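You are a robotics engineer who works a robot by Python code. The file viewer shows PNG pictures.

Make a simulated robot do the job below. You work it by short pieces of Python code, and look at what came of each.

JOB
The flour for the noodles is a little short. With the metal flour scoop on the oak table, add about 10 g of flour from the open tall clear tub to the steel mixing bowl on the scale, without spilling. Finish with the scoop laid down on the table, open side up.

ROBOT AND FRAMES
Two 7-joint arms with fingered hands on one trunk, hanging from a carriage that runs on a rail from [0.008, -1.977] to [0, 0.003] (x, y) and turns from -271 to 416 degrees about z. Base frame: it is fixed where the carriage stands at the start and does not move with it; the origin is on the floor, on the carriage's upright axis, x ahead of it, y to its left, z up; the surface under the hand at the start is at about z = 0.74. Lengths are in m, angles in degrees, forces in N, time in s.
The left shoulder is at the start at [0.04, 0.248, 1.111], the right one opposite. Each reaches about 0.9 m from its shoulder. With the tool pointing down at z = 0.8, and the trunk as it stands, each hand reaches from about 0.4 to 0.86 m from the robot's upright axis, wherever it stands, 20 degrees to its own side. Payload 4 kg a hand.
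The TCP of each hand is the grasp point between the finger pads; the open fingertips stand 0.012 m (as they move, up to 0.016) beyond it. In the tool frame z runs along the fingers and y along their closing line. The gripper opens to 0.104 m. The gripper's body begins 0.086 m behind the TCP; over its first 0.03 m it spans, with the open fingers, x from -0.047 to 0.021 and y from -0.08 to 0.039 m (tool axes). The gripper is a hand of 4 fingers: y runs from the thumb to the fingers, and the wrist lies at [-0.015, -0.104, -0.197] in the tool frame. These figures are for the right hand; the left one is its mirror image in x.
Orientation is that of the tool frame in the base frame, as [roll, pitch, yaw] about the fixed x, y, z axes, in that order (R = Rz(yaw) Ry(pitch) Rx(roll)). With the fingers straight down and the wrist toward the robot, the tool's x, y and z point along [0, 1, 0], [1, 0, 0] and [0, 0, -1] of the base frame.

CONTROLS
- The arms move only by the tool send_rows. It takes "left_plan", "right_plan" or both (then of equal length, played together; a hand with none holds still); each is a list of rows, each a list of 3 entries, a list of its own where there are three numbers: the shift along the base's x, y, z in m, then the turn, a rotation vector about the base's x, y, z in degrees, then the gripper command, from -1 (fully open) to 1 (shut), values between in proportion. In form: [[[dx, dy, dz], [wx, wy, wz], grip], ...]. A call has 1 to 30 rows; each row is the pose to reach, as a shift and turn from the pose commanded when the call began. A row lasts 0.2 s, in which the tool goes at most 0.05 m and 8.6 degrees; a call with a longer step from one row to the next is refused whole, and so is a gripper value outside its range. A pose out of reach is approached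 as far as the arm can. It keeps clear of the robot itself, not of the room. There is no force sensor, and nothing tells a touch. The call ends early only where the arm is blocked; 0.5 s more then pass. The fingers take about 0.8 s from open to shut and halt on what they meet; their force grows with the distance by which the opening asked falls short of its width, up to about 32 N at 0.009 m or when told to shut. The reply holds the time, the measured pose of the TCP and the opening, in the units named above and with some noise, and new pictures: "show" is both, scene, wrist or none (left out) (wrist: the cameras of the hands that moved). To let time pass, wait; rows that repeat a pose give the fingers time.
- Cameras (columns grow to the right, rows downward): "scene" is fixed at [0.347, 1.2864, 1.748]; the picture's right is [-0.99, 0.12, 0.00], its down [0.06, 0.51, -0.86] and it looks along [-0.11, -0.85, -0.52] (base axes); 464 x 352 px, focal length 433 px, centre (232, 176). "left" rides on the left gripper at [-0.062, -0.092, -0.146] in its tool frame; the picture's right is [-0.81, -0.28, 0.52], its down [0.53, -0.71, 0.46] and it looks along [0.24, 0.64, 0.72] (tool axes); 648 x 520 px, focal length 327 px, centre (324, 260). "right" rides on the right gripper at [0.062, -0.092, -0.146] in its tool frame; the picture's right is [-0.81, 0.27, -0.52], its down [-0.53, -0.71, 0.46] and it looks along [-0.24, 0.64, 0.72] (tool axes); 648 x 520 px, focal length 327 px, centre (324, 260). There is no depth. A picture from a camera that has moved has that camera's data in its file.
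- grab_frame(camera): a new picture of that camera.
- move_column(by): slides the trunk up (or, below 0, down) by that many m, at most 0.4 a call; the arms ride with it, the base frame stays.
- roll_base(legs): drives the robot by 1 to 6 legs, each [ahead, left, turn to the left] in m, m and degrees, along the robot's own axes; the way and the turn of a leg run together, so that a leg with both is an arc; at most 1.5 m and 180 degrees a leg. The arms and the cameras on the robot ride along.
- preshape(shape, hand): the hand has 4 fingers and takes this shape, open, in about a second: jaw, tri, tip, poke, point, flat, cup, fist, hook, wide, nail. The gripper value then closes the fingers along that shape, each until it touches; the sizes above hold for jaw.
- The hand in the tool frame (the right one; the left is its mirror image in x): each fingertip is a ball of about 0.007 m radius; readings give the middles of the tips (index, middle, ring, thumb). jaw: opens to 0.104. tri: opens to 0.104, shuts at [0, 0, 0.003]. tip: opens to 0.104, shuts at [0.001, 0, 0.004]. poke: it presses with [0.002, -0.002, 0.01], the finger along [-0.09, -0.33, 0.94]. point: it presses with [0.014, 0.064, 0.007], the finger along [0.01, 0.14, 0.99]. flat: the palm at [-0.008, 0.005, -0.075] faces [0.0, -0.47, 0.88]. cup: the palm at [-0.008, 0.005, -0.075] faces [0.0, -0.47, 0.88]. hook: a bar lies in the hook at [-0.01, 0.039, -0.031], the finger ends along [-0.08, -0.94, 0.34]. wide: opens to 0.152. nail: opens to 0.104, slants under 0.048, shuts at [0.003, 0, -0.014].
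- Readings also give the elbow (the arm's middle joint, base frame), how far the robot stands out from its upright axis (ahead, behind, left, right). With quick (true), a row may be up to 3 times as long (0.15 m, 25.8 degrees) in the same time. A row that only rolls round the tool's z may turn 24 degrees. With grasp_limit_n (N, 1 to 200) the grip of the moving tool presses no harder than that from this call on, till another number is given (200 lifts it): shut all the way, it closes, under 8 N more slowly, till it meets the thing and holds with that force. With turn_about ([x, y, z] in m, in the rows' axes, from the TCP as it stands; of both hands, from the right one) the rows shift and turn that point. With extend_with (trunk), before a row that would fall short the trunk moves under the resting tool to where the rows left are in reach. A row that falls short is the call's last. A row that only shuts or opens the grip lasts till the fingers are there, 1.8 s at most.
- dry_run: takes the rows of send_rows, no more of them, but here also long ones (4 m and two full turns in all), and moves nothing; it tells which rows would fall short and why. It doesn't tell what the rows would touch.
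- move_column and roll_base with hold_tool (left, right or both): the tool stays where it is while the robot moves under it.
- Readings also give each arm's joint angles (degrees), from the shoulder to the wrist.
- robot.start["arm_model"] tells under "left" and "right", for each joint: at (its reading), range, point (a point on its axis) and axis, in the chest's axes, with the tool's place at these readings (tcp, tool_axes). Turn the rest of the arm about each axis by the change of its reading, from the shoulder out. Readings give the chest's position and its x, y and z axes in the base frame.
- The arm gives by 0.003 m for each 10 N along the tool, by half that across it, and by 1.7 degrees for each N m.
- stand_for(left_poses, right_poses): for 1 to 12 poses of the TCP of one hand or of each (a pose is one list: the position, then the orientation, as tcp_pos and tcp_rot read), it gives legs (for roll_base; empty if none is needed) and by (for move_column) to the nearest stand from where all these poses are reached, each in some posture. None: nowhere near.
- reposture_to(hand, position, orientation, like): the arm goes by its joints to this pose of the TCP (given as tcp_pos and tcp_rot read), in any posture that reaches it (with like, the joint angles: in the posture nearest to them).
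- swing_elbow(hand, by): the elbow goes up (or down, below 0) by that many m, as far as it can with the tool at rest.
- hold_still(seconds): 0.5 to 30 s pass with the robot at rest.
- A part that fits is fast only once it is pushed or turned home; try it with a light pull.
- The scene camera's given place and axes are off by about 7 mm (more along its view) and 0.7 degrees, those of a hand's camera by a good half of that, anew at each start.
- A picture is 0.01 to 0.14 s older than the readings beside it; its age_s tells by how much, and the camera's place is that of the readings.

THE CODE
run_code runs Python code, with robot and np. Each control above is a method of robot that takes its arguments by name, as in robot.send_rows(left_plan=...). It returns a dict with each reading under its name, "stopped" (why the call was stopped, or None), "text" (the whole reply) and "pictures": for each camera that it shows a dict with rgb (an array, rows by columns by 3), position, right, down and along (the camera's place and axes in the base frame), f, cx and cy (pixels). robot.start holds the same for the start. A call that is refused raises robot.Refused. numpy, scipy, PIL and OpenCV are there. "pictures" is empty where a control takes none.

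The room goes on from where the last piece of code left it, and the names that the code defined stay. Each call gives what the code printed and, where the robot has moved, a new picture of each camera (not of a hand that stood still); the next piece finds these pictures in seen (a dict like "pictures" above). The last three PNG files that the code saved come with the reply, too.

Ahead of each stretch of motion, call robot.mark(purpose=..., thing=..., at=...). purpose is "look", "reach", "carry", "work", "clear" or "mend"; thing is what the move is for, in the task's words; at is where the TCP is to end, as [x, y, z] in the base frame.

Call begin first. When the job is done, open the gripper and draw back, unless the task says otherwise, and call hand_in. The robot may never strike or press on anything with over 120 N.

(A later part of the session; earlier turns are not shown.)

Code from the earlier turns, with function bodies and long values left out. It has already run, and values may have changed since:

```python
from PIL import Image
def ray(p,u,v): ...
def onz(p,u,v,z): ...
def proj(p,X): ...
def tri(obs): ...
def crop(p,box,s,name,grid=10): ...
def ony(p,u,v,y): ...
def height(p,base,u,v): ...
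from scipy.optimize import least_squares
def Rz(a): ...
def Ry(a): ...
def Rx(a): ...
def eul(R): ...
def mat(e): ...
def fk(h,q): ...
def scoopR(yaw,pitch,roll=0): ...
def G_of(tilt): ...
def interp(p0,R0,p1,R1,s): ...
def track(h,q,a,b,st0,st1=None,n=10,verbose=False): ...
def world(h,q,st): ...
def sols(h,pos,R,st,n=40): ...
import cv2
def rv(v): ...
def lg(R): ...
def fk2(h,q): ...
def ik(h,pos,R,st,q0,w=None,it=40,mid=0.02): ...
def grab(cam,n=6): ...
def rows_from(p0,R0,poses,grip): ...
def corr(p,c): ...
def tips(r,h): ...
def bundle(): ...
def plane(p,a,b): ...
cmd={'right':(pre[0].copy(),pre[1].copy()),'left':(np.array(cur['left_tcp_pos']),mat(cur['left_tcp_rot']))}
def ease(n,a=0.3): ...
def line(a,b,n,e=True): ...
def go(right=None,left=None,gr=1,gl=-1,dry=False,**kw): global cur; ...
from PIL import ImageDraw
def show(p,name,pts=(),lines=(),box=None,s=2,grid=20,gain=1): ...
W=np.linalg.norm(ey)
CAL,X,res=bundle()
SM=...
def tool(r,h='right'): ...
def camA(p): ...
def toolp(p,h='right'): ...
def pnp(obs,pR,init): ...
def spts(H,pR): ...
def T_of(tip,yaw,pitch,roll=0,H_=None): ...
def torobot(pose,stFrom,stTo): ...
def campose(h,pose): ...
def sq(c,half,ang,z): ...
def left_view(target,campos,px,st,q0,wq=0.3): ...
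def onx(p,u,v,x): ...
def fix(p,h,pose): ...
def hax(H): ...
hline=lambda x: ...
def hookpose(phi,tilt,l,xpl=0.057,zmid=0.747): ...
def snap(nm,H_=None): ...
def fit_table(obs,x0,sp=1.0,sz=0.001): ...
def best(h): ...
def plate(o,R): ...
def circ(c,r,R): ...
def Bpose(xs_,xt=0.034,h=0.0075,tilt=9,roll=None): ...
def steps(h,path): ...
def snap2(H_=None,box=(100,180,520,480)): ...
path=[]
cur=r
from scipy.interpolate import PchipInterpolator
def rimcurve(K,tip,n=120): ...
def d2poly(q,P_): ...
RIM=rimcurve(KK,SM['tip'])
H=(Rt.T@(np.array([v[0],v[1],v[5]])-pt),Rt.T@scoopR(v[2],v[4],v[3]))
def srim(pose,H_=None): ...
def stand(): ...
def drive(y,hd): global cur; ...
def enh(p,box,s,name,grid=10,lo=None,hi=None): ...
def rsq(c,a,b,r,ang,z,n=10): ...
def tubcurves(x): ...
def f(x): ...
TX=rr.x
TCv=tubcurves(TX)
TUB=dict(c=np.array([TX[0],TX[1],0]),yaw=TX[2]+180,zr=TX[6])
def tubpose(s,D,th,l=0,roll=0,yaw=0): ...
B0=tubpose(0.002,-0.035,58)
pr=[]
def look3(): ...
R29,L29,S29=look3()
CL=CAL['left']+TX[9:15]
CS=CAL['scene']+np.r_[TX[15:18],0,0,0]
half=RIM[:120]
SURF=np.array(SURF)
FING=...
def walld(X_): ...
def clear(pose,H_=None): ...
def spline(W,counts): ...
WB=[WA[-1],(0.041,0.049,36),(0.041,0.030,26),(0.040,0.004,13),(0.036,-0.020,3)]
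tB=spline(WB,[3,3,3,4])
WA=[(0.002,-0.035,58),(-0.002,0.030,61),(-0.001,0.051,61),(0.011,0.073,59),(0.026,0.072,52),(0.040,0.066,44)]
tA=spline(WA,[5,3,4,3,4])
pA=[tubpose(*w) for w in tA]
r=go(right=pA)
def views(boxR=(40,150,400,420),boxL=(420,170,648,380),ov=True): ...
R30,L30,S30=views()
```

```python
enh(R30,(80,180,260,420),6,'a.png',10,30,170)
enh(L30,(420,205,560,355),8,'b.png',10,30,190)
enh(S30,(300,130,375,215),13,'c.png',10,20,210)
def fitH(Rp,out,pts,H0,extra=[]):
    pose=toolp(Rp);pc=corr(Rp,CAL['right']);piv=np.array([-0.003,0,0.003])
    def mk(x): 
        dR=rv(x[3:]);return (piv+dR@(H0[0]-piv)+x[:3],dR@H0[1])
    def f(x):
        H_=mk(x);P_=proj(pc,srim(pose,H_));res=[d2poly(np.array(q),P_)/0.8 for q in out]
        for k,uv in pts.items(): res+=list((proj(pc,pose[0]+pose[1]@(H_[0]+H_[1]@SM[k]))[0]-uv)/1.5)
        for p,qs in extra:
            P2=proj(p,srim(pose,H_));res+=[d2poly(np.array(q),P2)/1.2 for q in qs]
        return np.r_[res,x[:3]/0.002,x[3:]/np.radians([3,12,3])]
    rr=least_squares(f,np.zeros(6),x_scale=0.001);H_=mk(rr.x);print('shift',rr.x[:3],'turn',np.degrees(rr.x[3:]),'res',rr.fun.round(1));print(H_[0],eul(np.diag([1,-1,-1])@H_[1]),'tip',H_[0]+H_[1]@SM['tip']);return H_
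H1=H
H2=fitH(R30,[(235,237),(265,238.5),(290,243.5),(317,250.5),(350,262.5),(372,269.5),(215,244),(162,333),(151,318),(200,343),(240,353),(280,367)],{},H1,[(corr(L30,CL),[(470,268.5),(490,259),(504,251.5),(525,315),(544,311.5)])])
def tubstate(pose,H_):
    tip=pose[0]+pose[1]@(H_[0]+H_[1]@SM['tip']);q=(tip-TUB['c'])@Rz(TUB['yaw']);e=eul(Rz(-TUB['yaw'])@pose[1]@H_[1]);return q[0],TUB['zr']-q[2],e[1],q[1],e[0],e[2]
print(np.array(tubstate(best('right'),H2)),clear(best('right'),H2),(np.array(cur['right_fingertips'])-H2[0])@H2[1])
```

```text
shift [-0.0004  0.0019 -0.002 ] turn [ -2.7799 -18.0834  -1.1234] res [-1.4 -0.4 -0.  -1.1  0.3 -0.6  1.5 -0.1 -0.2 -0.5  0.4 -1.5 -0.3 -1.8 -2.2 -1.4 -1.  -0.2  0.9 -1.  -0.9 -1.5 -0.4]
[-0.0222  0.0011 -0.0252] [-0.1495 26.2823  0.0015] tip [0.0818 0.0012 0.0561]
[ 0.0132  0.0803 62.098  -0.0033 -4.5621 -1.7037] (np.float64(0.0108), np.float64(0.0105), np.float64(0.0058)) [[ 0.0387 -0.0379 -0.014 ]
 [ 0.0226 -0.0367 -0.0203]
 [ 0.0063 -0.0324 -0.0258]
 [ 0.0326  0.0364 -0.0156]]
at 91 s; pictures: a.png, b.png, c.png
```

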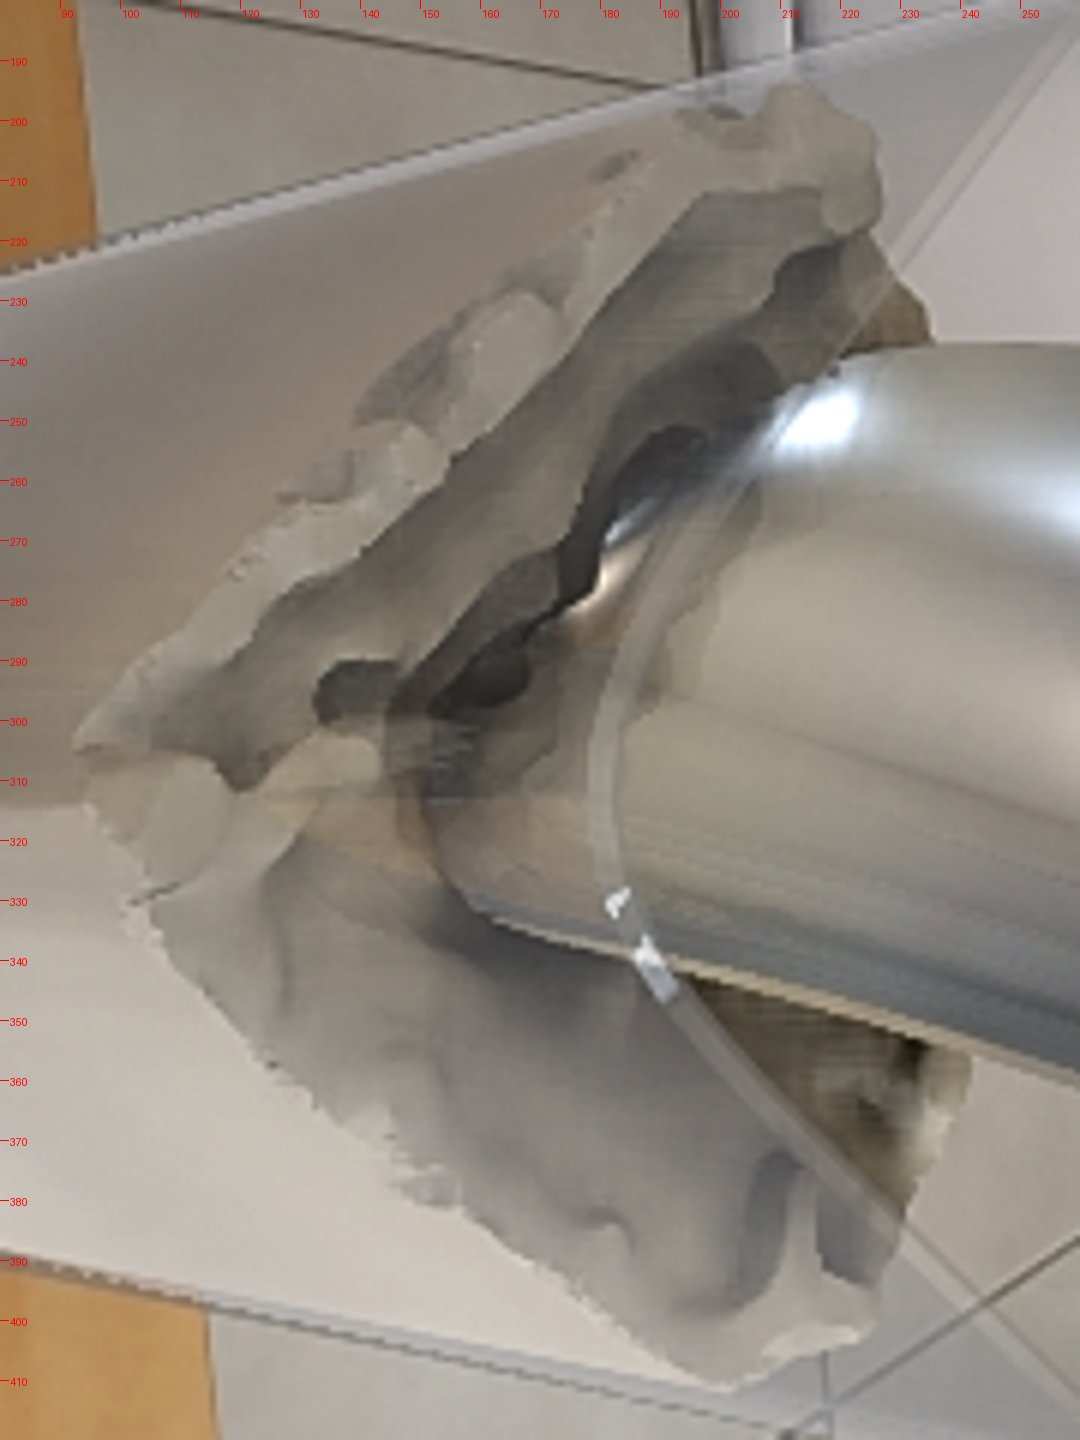

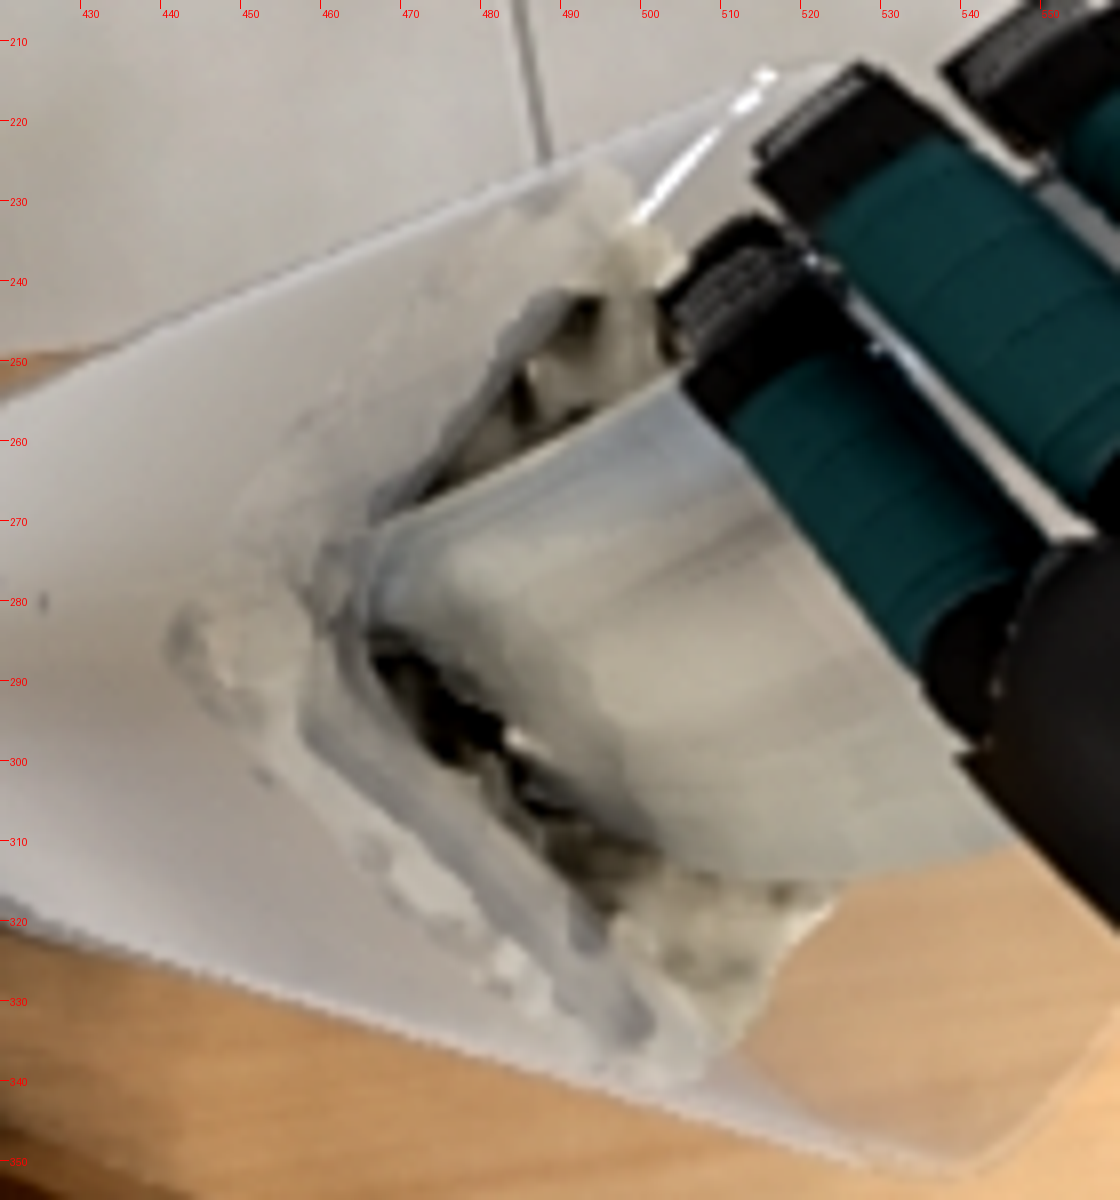

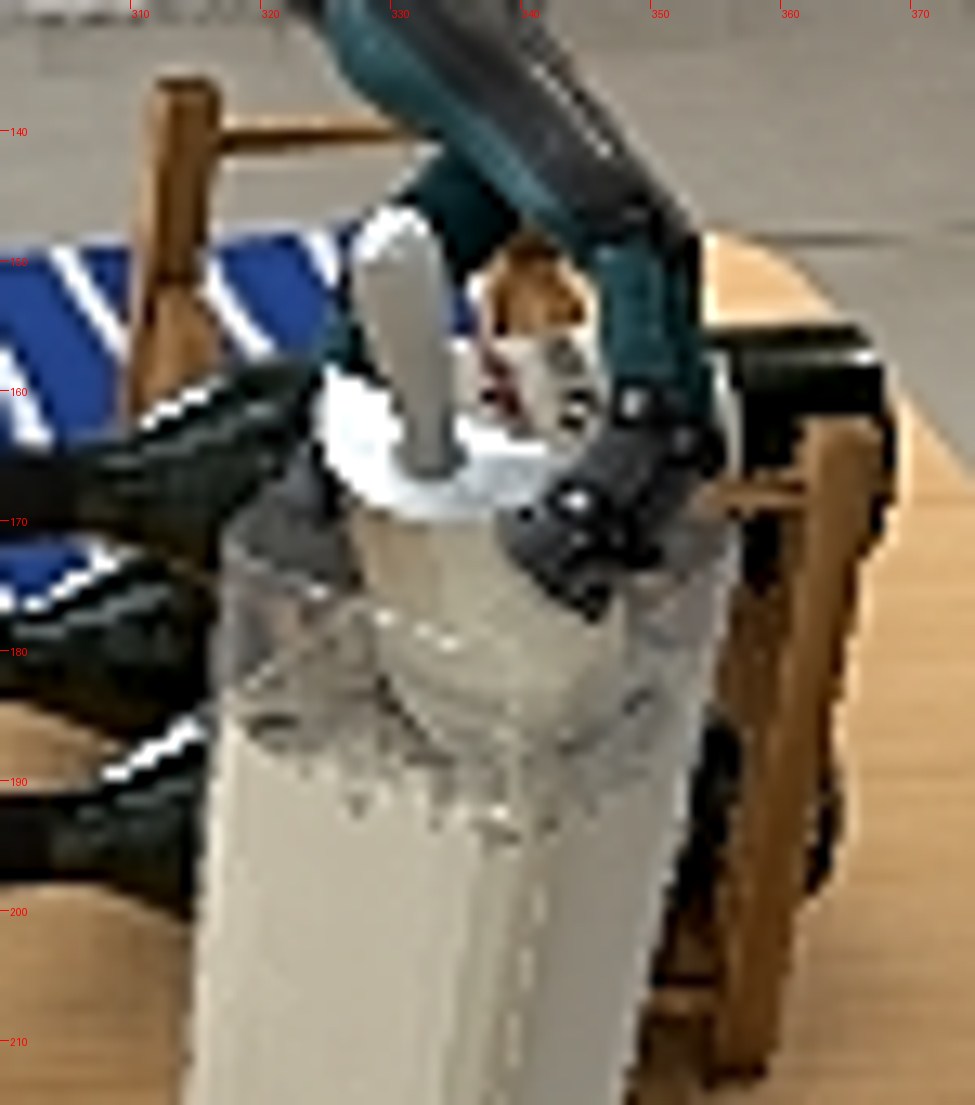

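```python
def rect(p,z,ext=0.06,n=480):
    g=np.linspace(-ext,ext,n);s,l=np.meshgrid(g,-g)
    X_=np.stack([s,l,np.full_like(s,z)],-1).reshape(-1,3)@Rz(TUB['yaw']).T+TUB['c']
    uv=(proj(p,X_)-0.5).reshape(n,n,2).astype(np.float32)
    a=cv2.remap(p['rgb'],uv[...,0],uv[...,1],cv2.INTER_CUBIC).astype(float);lo,hi=np.percentile(a,[2,99])
    im=Image.fromarray(np.clip((a-lo)/(hi-lo)*255,0,255).astype(np.uint8));d=ImageDraw.Draw(im)
    for t in np.arange(-0.05,0.051,0.01):
        x_=(t+ext)/2/ext*n;d.line([(x_,0),(x_,8)],fill='red');d.text((x_-6,10),'%d'%round(t*100),fill='red');d.line([(0,x_),(8,x_)],fill='red')
    return im
def sheet(ims,name,cols=3):
    w,h=ims[0].size;im=Image.new('RGB',(w*cols,h*((len(ims)+cols-1)//cols)))
    for i,x_ in enumerate(ims): im.paste(x_,(w*(i%cols),h*(i//cols)))
    im.save(name)
sheet([rect(corr(L29,CL),0.951),rect(corr(L30,CL),0.951),rect(corr(L30,CL),0.935),rect(corr(R29,CAL['right']),0.951),rect(corr(R30,CAL['right']),0.951),rect(corr(R30,CAL['right']),0.935)],'a.png')
show(corr(R30,CAL['right']),'b.png',lines=[srim(toolp(R30),H2)],box=(80,180,400,420),s=4,gain=1.3)
for p in (corr(L30,CL),corr(R30,CAL['right'])): print((p['position']-TUB['c'])@Rz(TUB['yaw']))
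```

```text
[ 0.1659 -0.1622  1.2974]
[0.1146 0.1024 1.0974]
at 91 s; pictures: a.png, b.png
```

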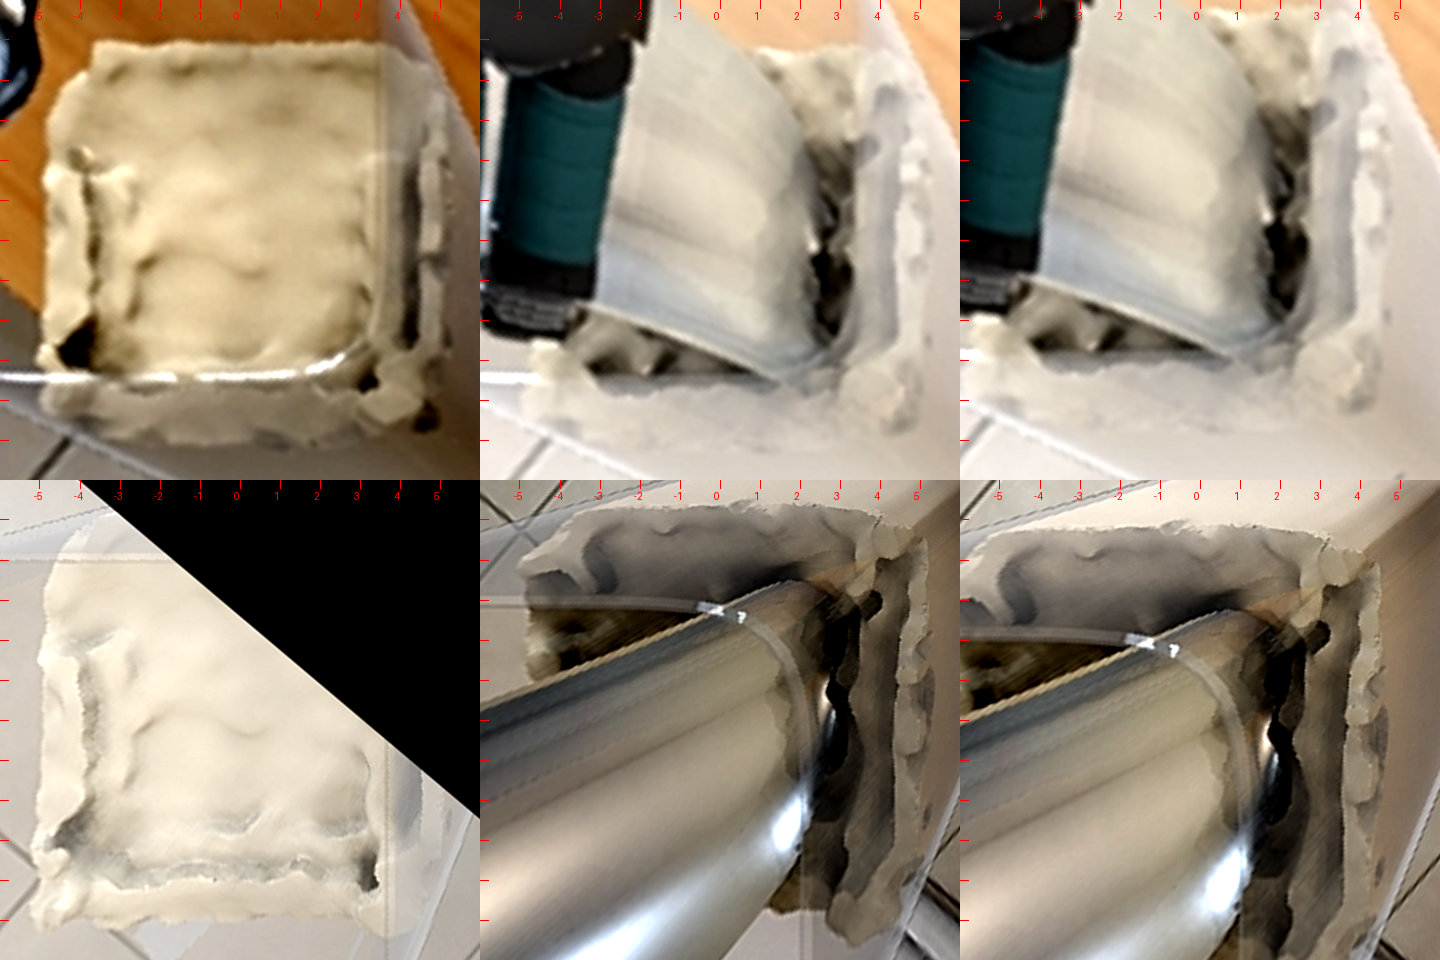

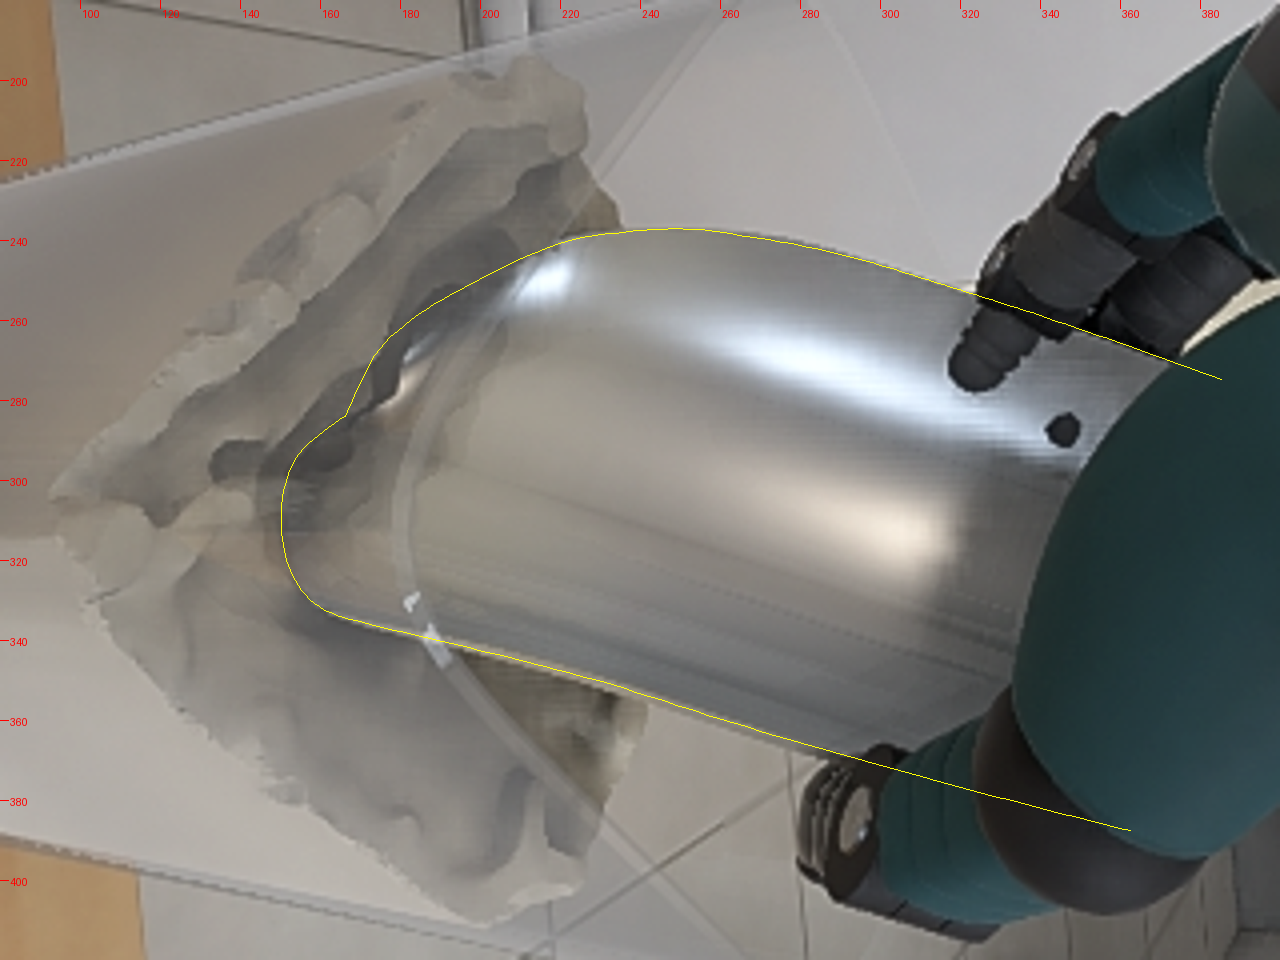

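```python
H=H2
w0=np.array(tubstate(cmd['right'],H));print(w0)
WB=[w0,(0.019,0.071,57,-0.002,-3,-1),(0.031,0.064,48,-0.001,-1.5,0),(0.040,0.055,39,0,0,0),(0.041,0.036,30,0,0,0)]
tB=spline(WB,[3,4,4,4]);print(np.min([clear(tubpose(*w)) for w in tB],0))
pB=[tubpose(*w) for w in tB]
r=go(right=pB);print(r['right_fingertips'])
def views(boxR=(60,150,400,430),boxL=(420,190,600,370),ov=True):
    Rp,Lp,Sp=look3()
    show(corr(Rp,CAL['right']),'a.png',lines=[srim(best('right'))] if ov else [],box=boxR,s=4,gain=1.4)
    enh(Lp,boxL,6,'b.png',10,30,200)
    enh(Sp,(300,130,375,215),11,'c.png',10,20,210)
    return Rp,Lp,Sp
R31,L31,S31=views()
```

```text
[ 0.0134  0.0802 62.065  -0.0035 -4.1217 -1.3685]
[0.007  0.0045 0.0073]
right [-0.1461, 0.0897, 1.0269] [-180.0, 3.6, -139.2] err [ 0.0011 -0.0003  0.0001] [ 0.   0.2 -0. ] w 0.059 [53.6, 10.1, -48.6, 89.9, 30.3, -84.6, 22.1]
t 98.3 stopped None chest [0.0017, -0.4935, 1.259]
[[0.0062, 0.0407, 0.0045], [-0.011, 0.0364, 0.0027], [-0.0273, 0.0342, -0.0009], [-0.0004, -0.0339, 0.0034]]
at 98 s; pictures: scene, right, a.png, b.png, c.png
```

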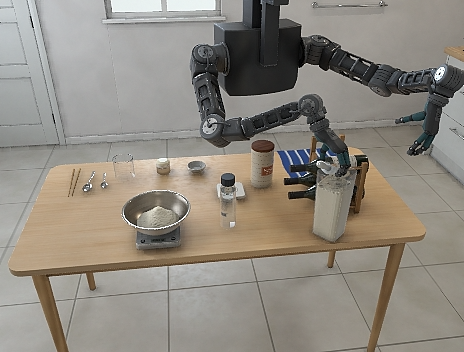

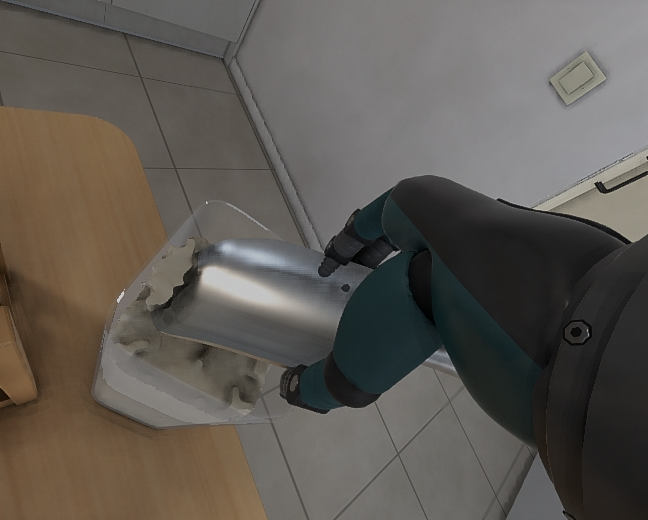

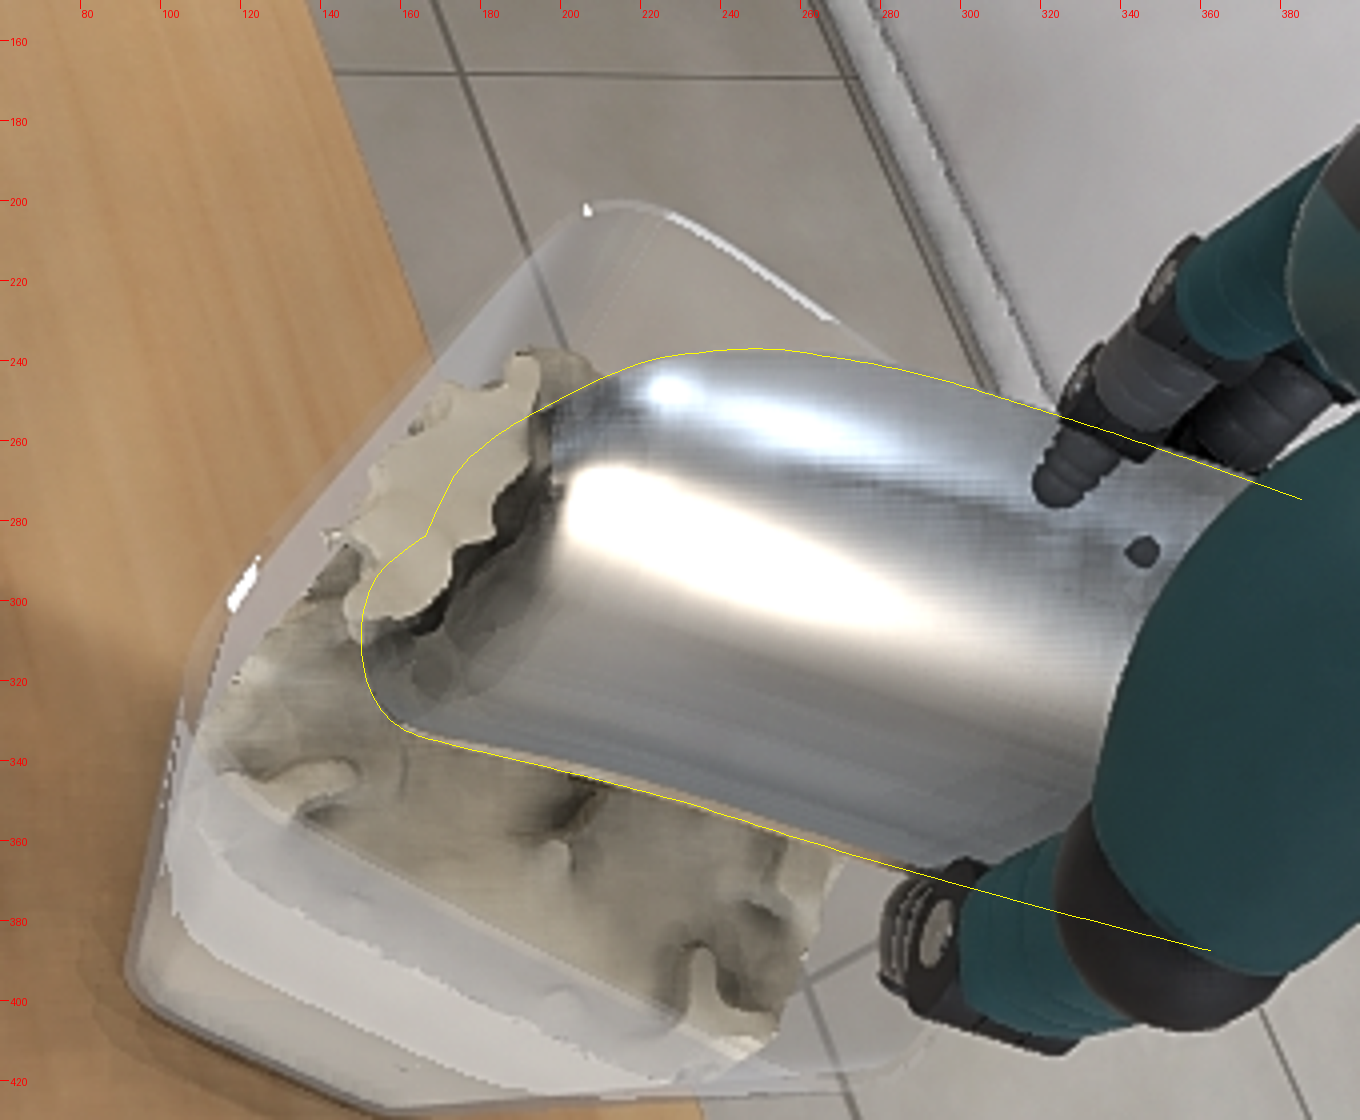

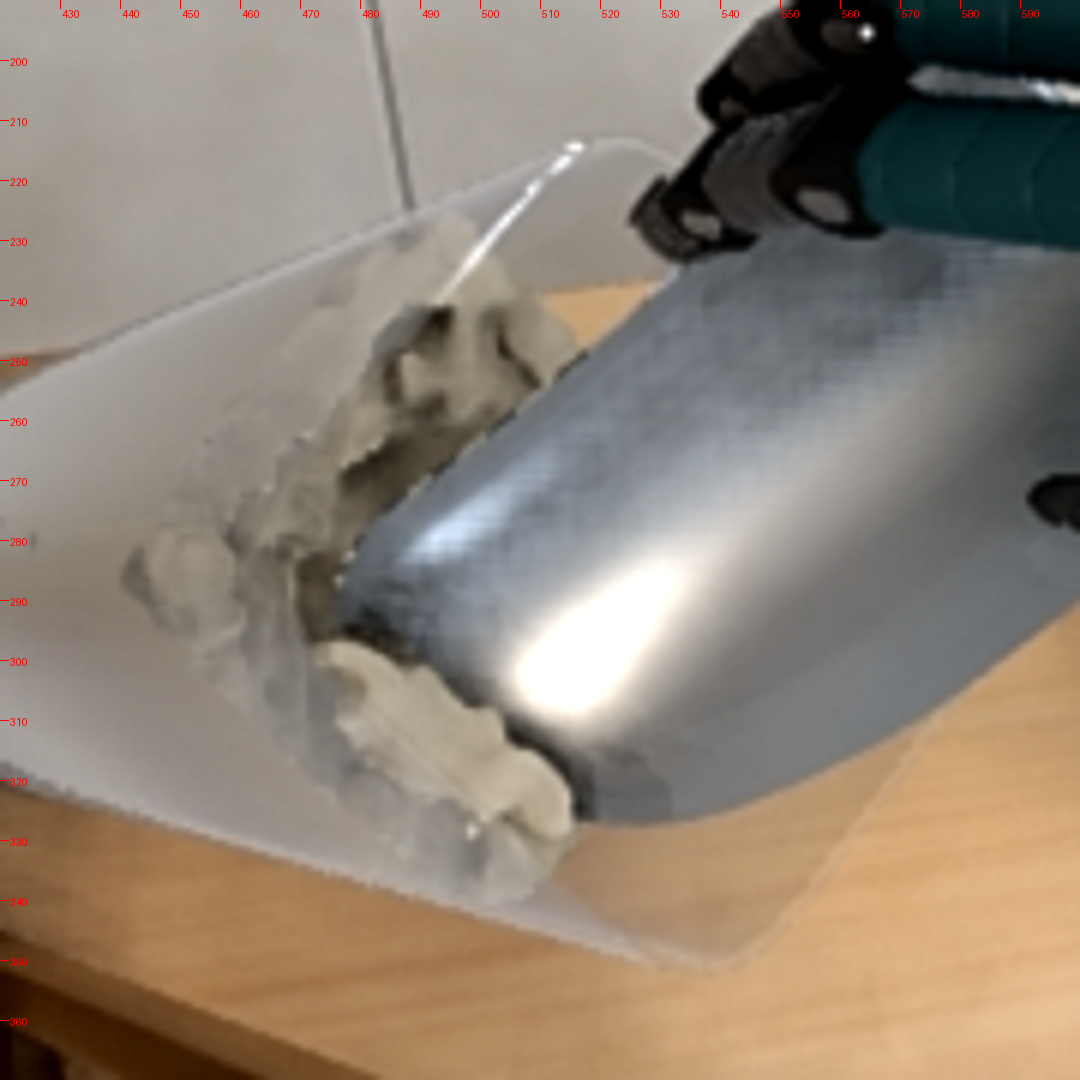

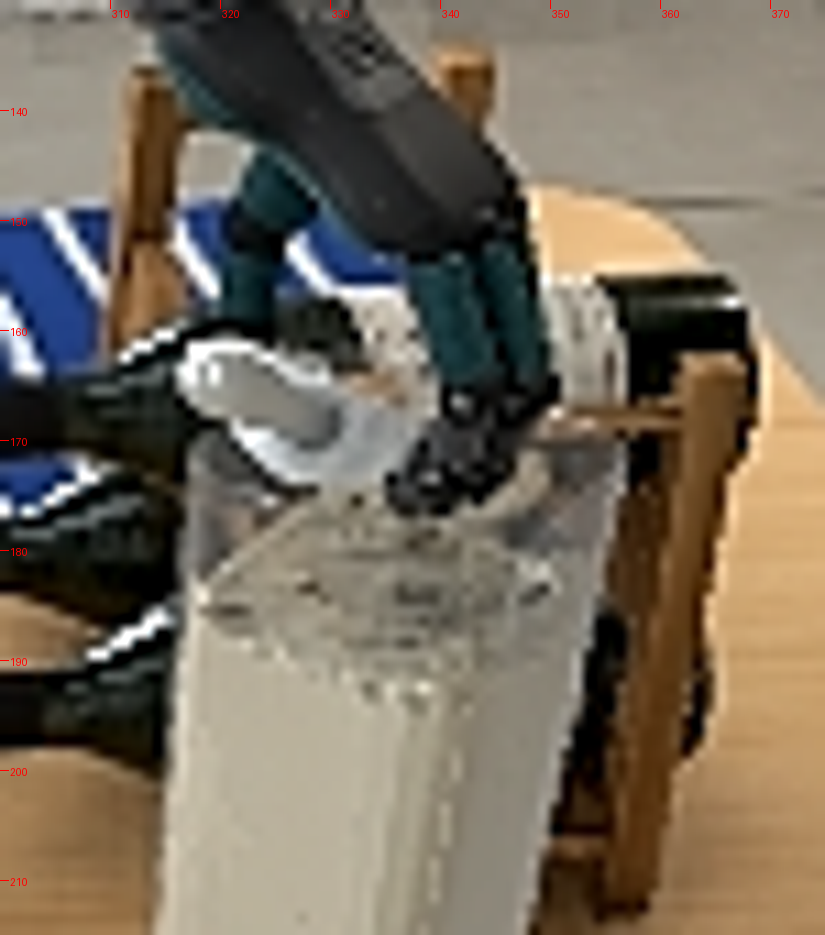

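```python
Rp,Lp,Sp=views()
print(robot.start['text'][:3000])
print(SM)
print(tubstate(best('right'),H), clear(cmd['right']))
```

```text
time: 0.0
left_tcp_pos: [0.5779, 0.2624, 1.1218]
left_tcp_rot: [179.8, 0.1, 90.0]
left_gripper_width: 0.1036
left_shape: jaw
left_fingertips: [[-0.0063, 0.0582, 0.0036], [0.0107, 0.0583, 0.0035], [0.0282, 0.0592, -0.0002], [0.0003, -0.0588, 0.0024]]
left_joint angles: [74.4, 40.6, -34.0, 99.7, 54.0, -108.3, 33.8]
left_elbow: [0.2965, 0.4464, 1.0669]
right_tcp_pos: [0.5519, -0.1922, 1.1679]
right_tcp_rot: [179.9, -0.1, 90.1]
right_gripper_width: 0.1036
right_shape: jaw
right_fingertips: [[0.0062, 0.0587, 0.0022], [-0.0112, 0.0591, 0.0041], [-0.0281, 0.059, 0.0003], [0.0004, -0.0591, 0.0023]]
right_joint angles: [98.5, 43.1, -60.0, 100.2, -108.8, 102.4, -130.4]
right_elbow: [0.2888, -0.4511, 1.1635]
trunk travel left (down, up): [-0.313, 0.45]
robot x, y, heading: [0.0, 0.0007, -0.3]
stands out: [0.656, 0.094, 0.529, 0.532]
chest position: [-0.0004, -0.0008, 1.1117]
chest axes: [[1.0, 0.0, 0.0], [0.0, 1.0, 0.0], [0.0, 0.0, 1.0]]
{'c+': array([ 0.   , -0.035,  0.   ]), 'c-': array([0.   , 0.035, 0.   ]), 'tip': array([ 0.1293,  0.    , -0.0269]), 'hend': array([-0.0803,  0.    , -0.0072])}
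(np.float64(0.04074869366820907), np.float64(0.03584652772704211), np.float64(29.94115426190161), np.float64(0.00038538389808292123), np.float64(-0.07475517547745145), np.float64(-0.04451127596559266)) (np.float64(0.0074), np.float64(0.0061), np.float64(0.0147))
at 98 s; pictures: a.png, b.png, c.png
```

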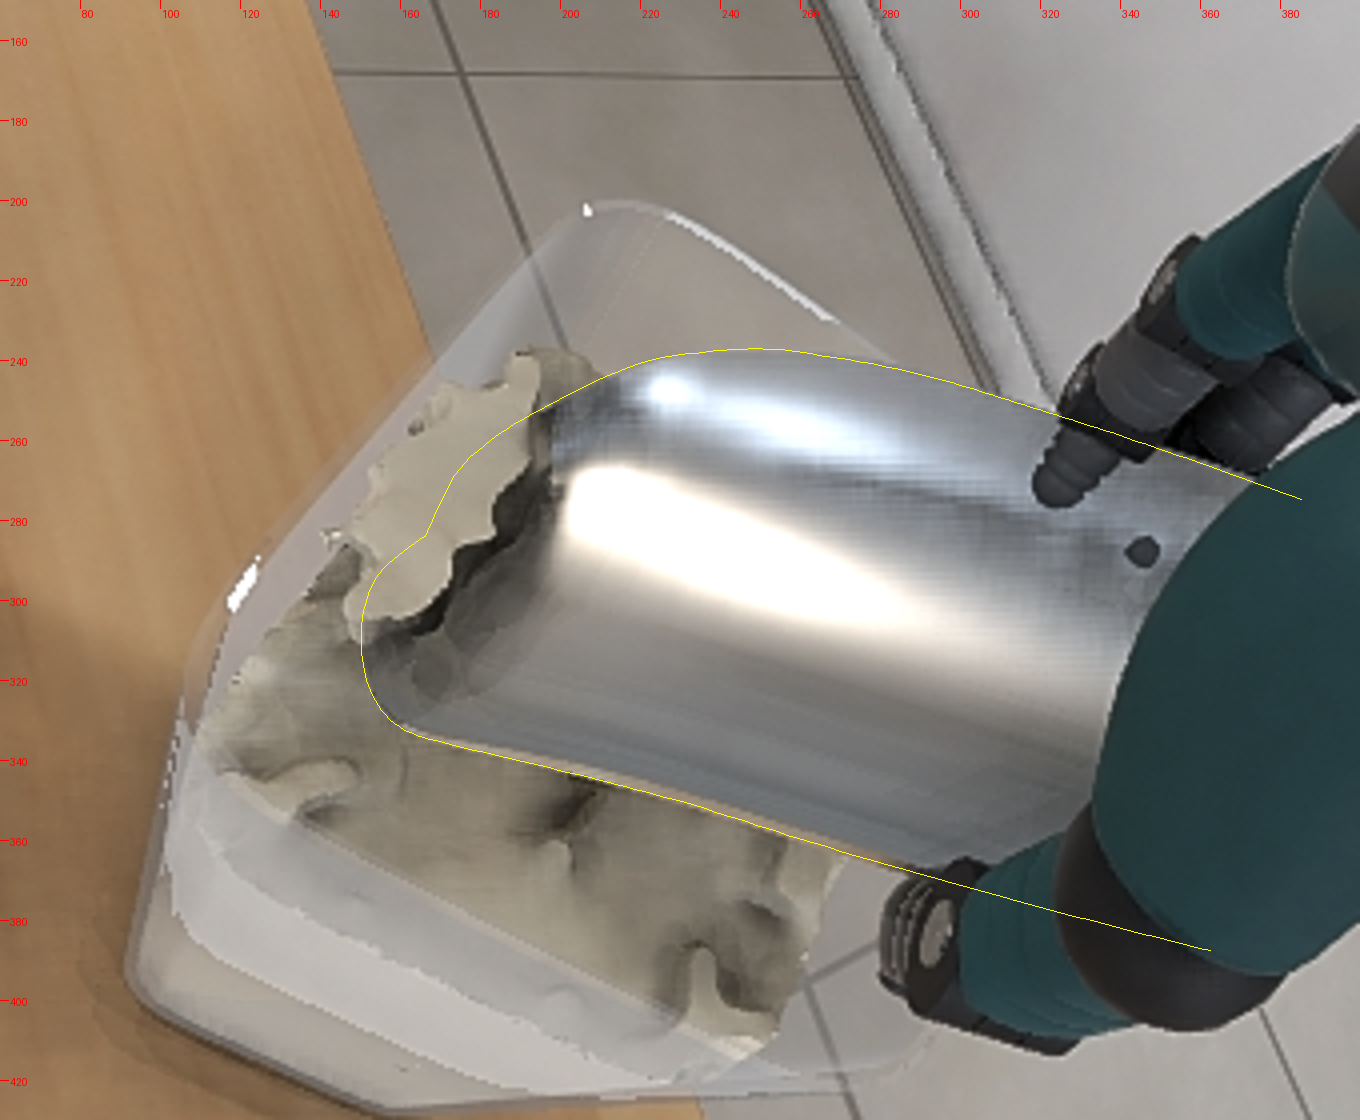

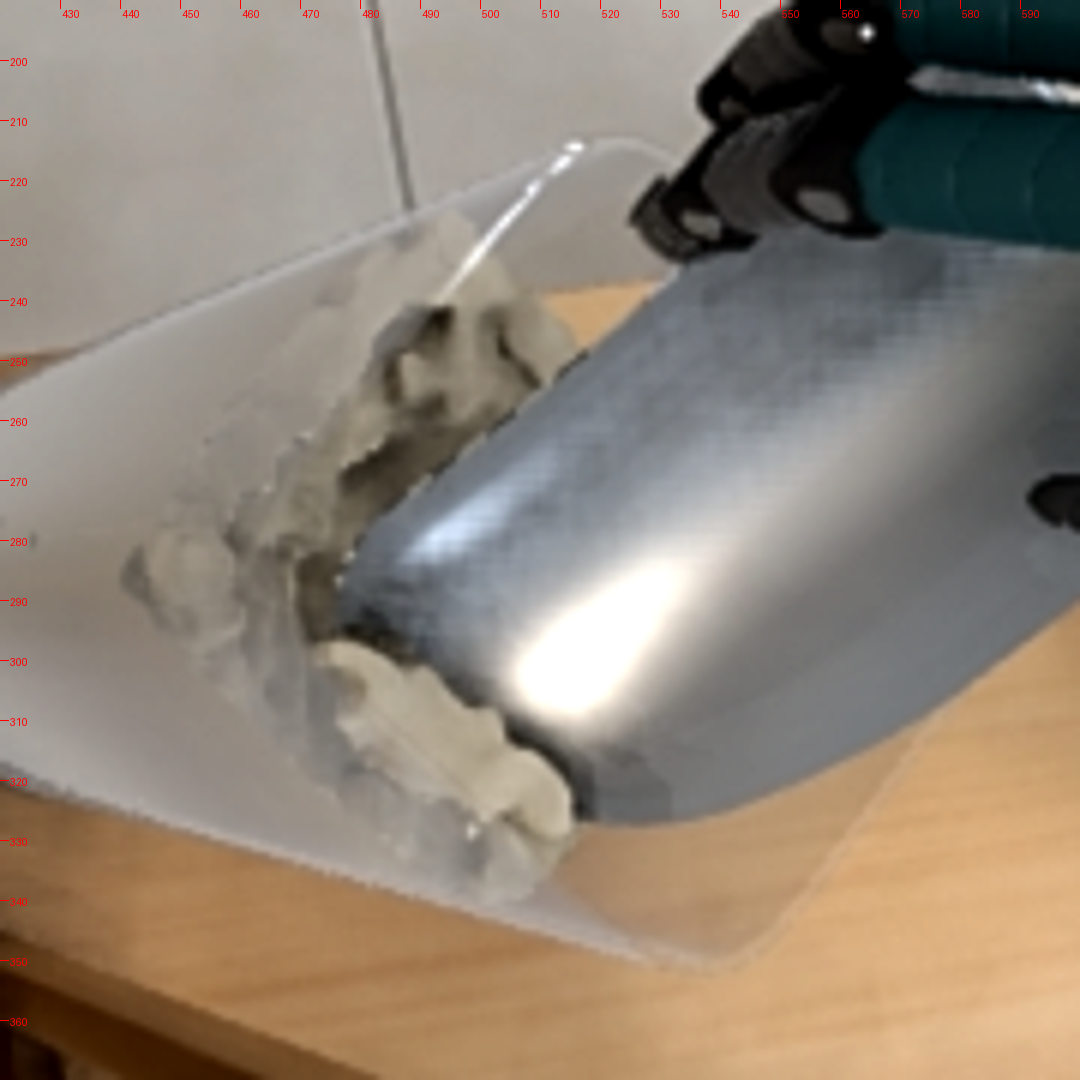

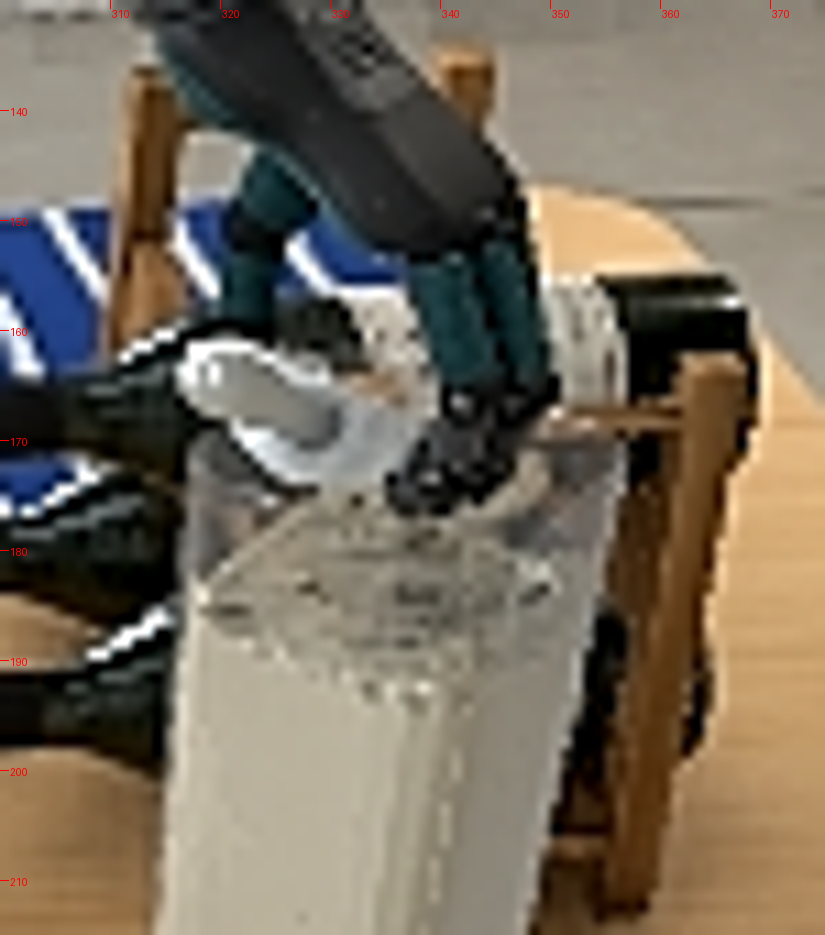

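```python
import re
names=sorted([k for k in globals() if re.fullmatch(r'R\d+',k) and isinstance(globals()[k],dict)],key=lambda k:int(k[1:]))
print(names)
for k in names[-10:]:
    p=globals()[k]
    try:
        po=toolp(p);print(k,np.round(tubstate(po,H),3),np.round(tubstate(po,H1),3))
    except Exception as e: print(k,e)
print(FING)
print(cur['text'])
```

```text
['R1', 'R3', 'R4', 'R5', 'R6', 'R7', 'R8', 'R9', 'R10', 'R11', 'R12', 'R13', 'R14', 'R15', 'R16', 'R17', 'R18', 'R19', 'R20', 'R21', 'R22', 'R23', 'R24', 'R25', 'R26', 'R27', 'R28', 'R29', 'R30', 'R31']
R22 [ -0.645   0.305  25.181   0.615   6.483 -61.321] [ -0.64    0.277   7.235   0.603   8.842 -63.64 ]
R23 [  -0.764    0.201   16.847    0.489  -12.671 -122.451] [  -0.761    0.173   -0.881    0.478   -9.148 -118.835]
R24 [  -0.765    0.277   17.78     0.49   -13.958 -123.208] [  -0.762    0.25     0.132    0.477  -10.312 -119.201]
R25 [  -0.765    0.279   17.78     0.49   -13.958 -123.208] [  -0.762    0.251    0.132    0.477  -10.312 -119.201]
R26 [  -0.712    0.249   17.736    0.55   -13.901 -115.284] [  -0.707    0.222    0.084    0.538  -10.261 -111.294]
R27 [  -0.712    0.249   17.786    0.549  -13.907 -115.285] [  -0.707    0.222    0.134    0.538  -10.263 -111.294]
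R28 [ -0.471  -0.031  28.174   0.445  -3.311 -46.468] [ -0.458  -0.058  10.105   0.437  -0.05  -45.724]
R29 [-0.027 -0.028 76.138 -0.003 -6.196 -3.344] [ 0.002 -0.036 58.089  0.    -0.31  -0.266]
R30 [ 0.013  0.08  62.098 -0.003 -4.562 -1.704] [ 0.04   0.066 44.038  0.    -0.285 -0.144]
R31 [ 0.041  0.036 29.941  0.    -0.075 -0.045] [ 0.056  0.01  11.86   0.002  2.84  -0.322]
[(array([0.0063, 0.0391, 0.0044]), 0.0075), (array([-0.0105,  0.038 ,  0.003 ]), 0.0075), (array([-0.027,  0.038, -0.001]), 0.0075), (array([ 0.    , -0.0366,  0.0034]), 0.009), (array([ 0.007,  0.048, -0.011]), 0.0095), (array([ 0.   , -0.047, -0.016]), 0.012), (array([ 0.009,  0.055, -0.035]), 0.011)]
time: 98.3
left_tcp_pos: [-0.3909, 0.0658, 1.1169]
left_tcp_rot: [-140.2, 22.6, -153.7]
left_gripper_width: 0.1035
left_shape: jaw
left_fingertips: [[-0.0063, 0.0582, 0.0036], [0.0107, 0.0583, 0.0035], [0.0282, 0.0592, -0.0002], [0.0003, -0.0588, 0.0024]]
left_joint angles: [72.5, 32.0, -39.3, 56.2, 74.7, -104.8, 30.4]
left_elbow: [-0.4581, -0.2662, 1.1955]
right_tcp_pos: [-0.1461, 0.0897, 1.0269]
right_tcp_rot: [-180.0, 3.6, -139.2]
right_gripper_width: 0.059
right_shape: jaw
right_fingertips: [[0.0062, 0.0407, 0.0045], [-0.011, 0.0364, 0.0027], [-0.0273, 0.0342, -0.0009], [-0.0004, -0.0339, 0.0034]]
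right_joint angles: [53.6, 10.1, -48.6, 89.9, 30.3, -84.6, 22.1]
right_elbow: [0.2118, -0.128, 1.084]
right joints allow a turn about the tool's z of: [70.0, -100.0]
trunk travel left (down, up): [-0.461, 0.302]
robot x, y, heading: [0.0049, -0.4951, 101.9]
stands out: [0.714, 0.094, 0.483, 0.358]
chest position: [0.0017, -0.4935, 1.259]
chest axes: [[-0.2089, 0.9779, 0.0001], [-0.9779, -0.2089, 0.0], [0.0, -0.0001, 1.0]]
at 98 s; pictures: none, as the robot has not moved
```

```python
print(W if 'W' in globals() else None)
try: print(np.round([tubstate(p,H)[:3] for p in path],3))
except Exception as e: print(e)
ims=[]
for p in (R29,R30,R31):
    ims.append(crop(np.clip(p['rgb']*1.5,0,255).astype(np.uint8),(60,170,320,430),2,'t.png',0))
for p in (L29,L30,L31):
    enh(p,(430,210,560,340),4,'t.png',0,30,200);ims.append(Image.open('t.png').copy())
sheet(ims,'a.png')
ims=[]
for p in (S29,S30,S31):
    enh(p,(310,160,360,210),10,'t.png',0,20,210);ims.append(Image.open('t.png').copy())
sheet(ims,'b.png')
import os; os.remove('t.png')
```

```text
0.07021488674509387
[[-0.762  0.274 17.798]
 [-0.755  0.269 17.798]
 [-0.744  0.263 17.798]
 [-0.733  0.258 17.798]
 [-0.722  0.253 17.798]
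 [-0.714  0.25  17.798]
 [-0.712  0.249 17.798]]
at 98 s; pictures: a.png, b.png
```

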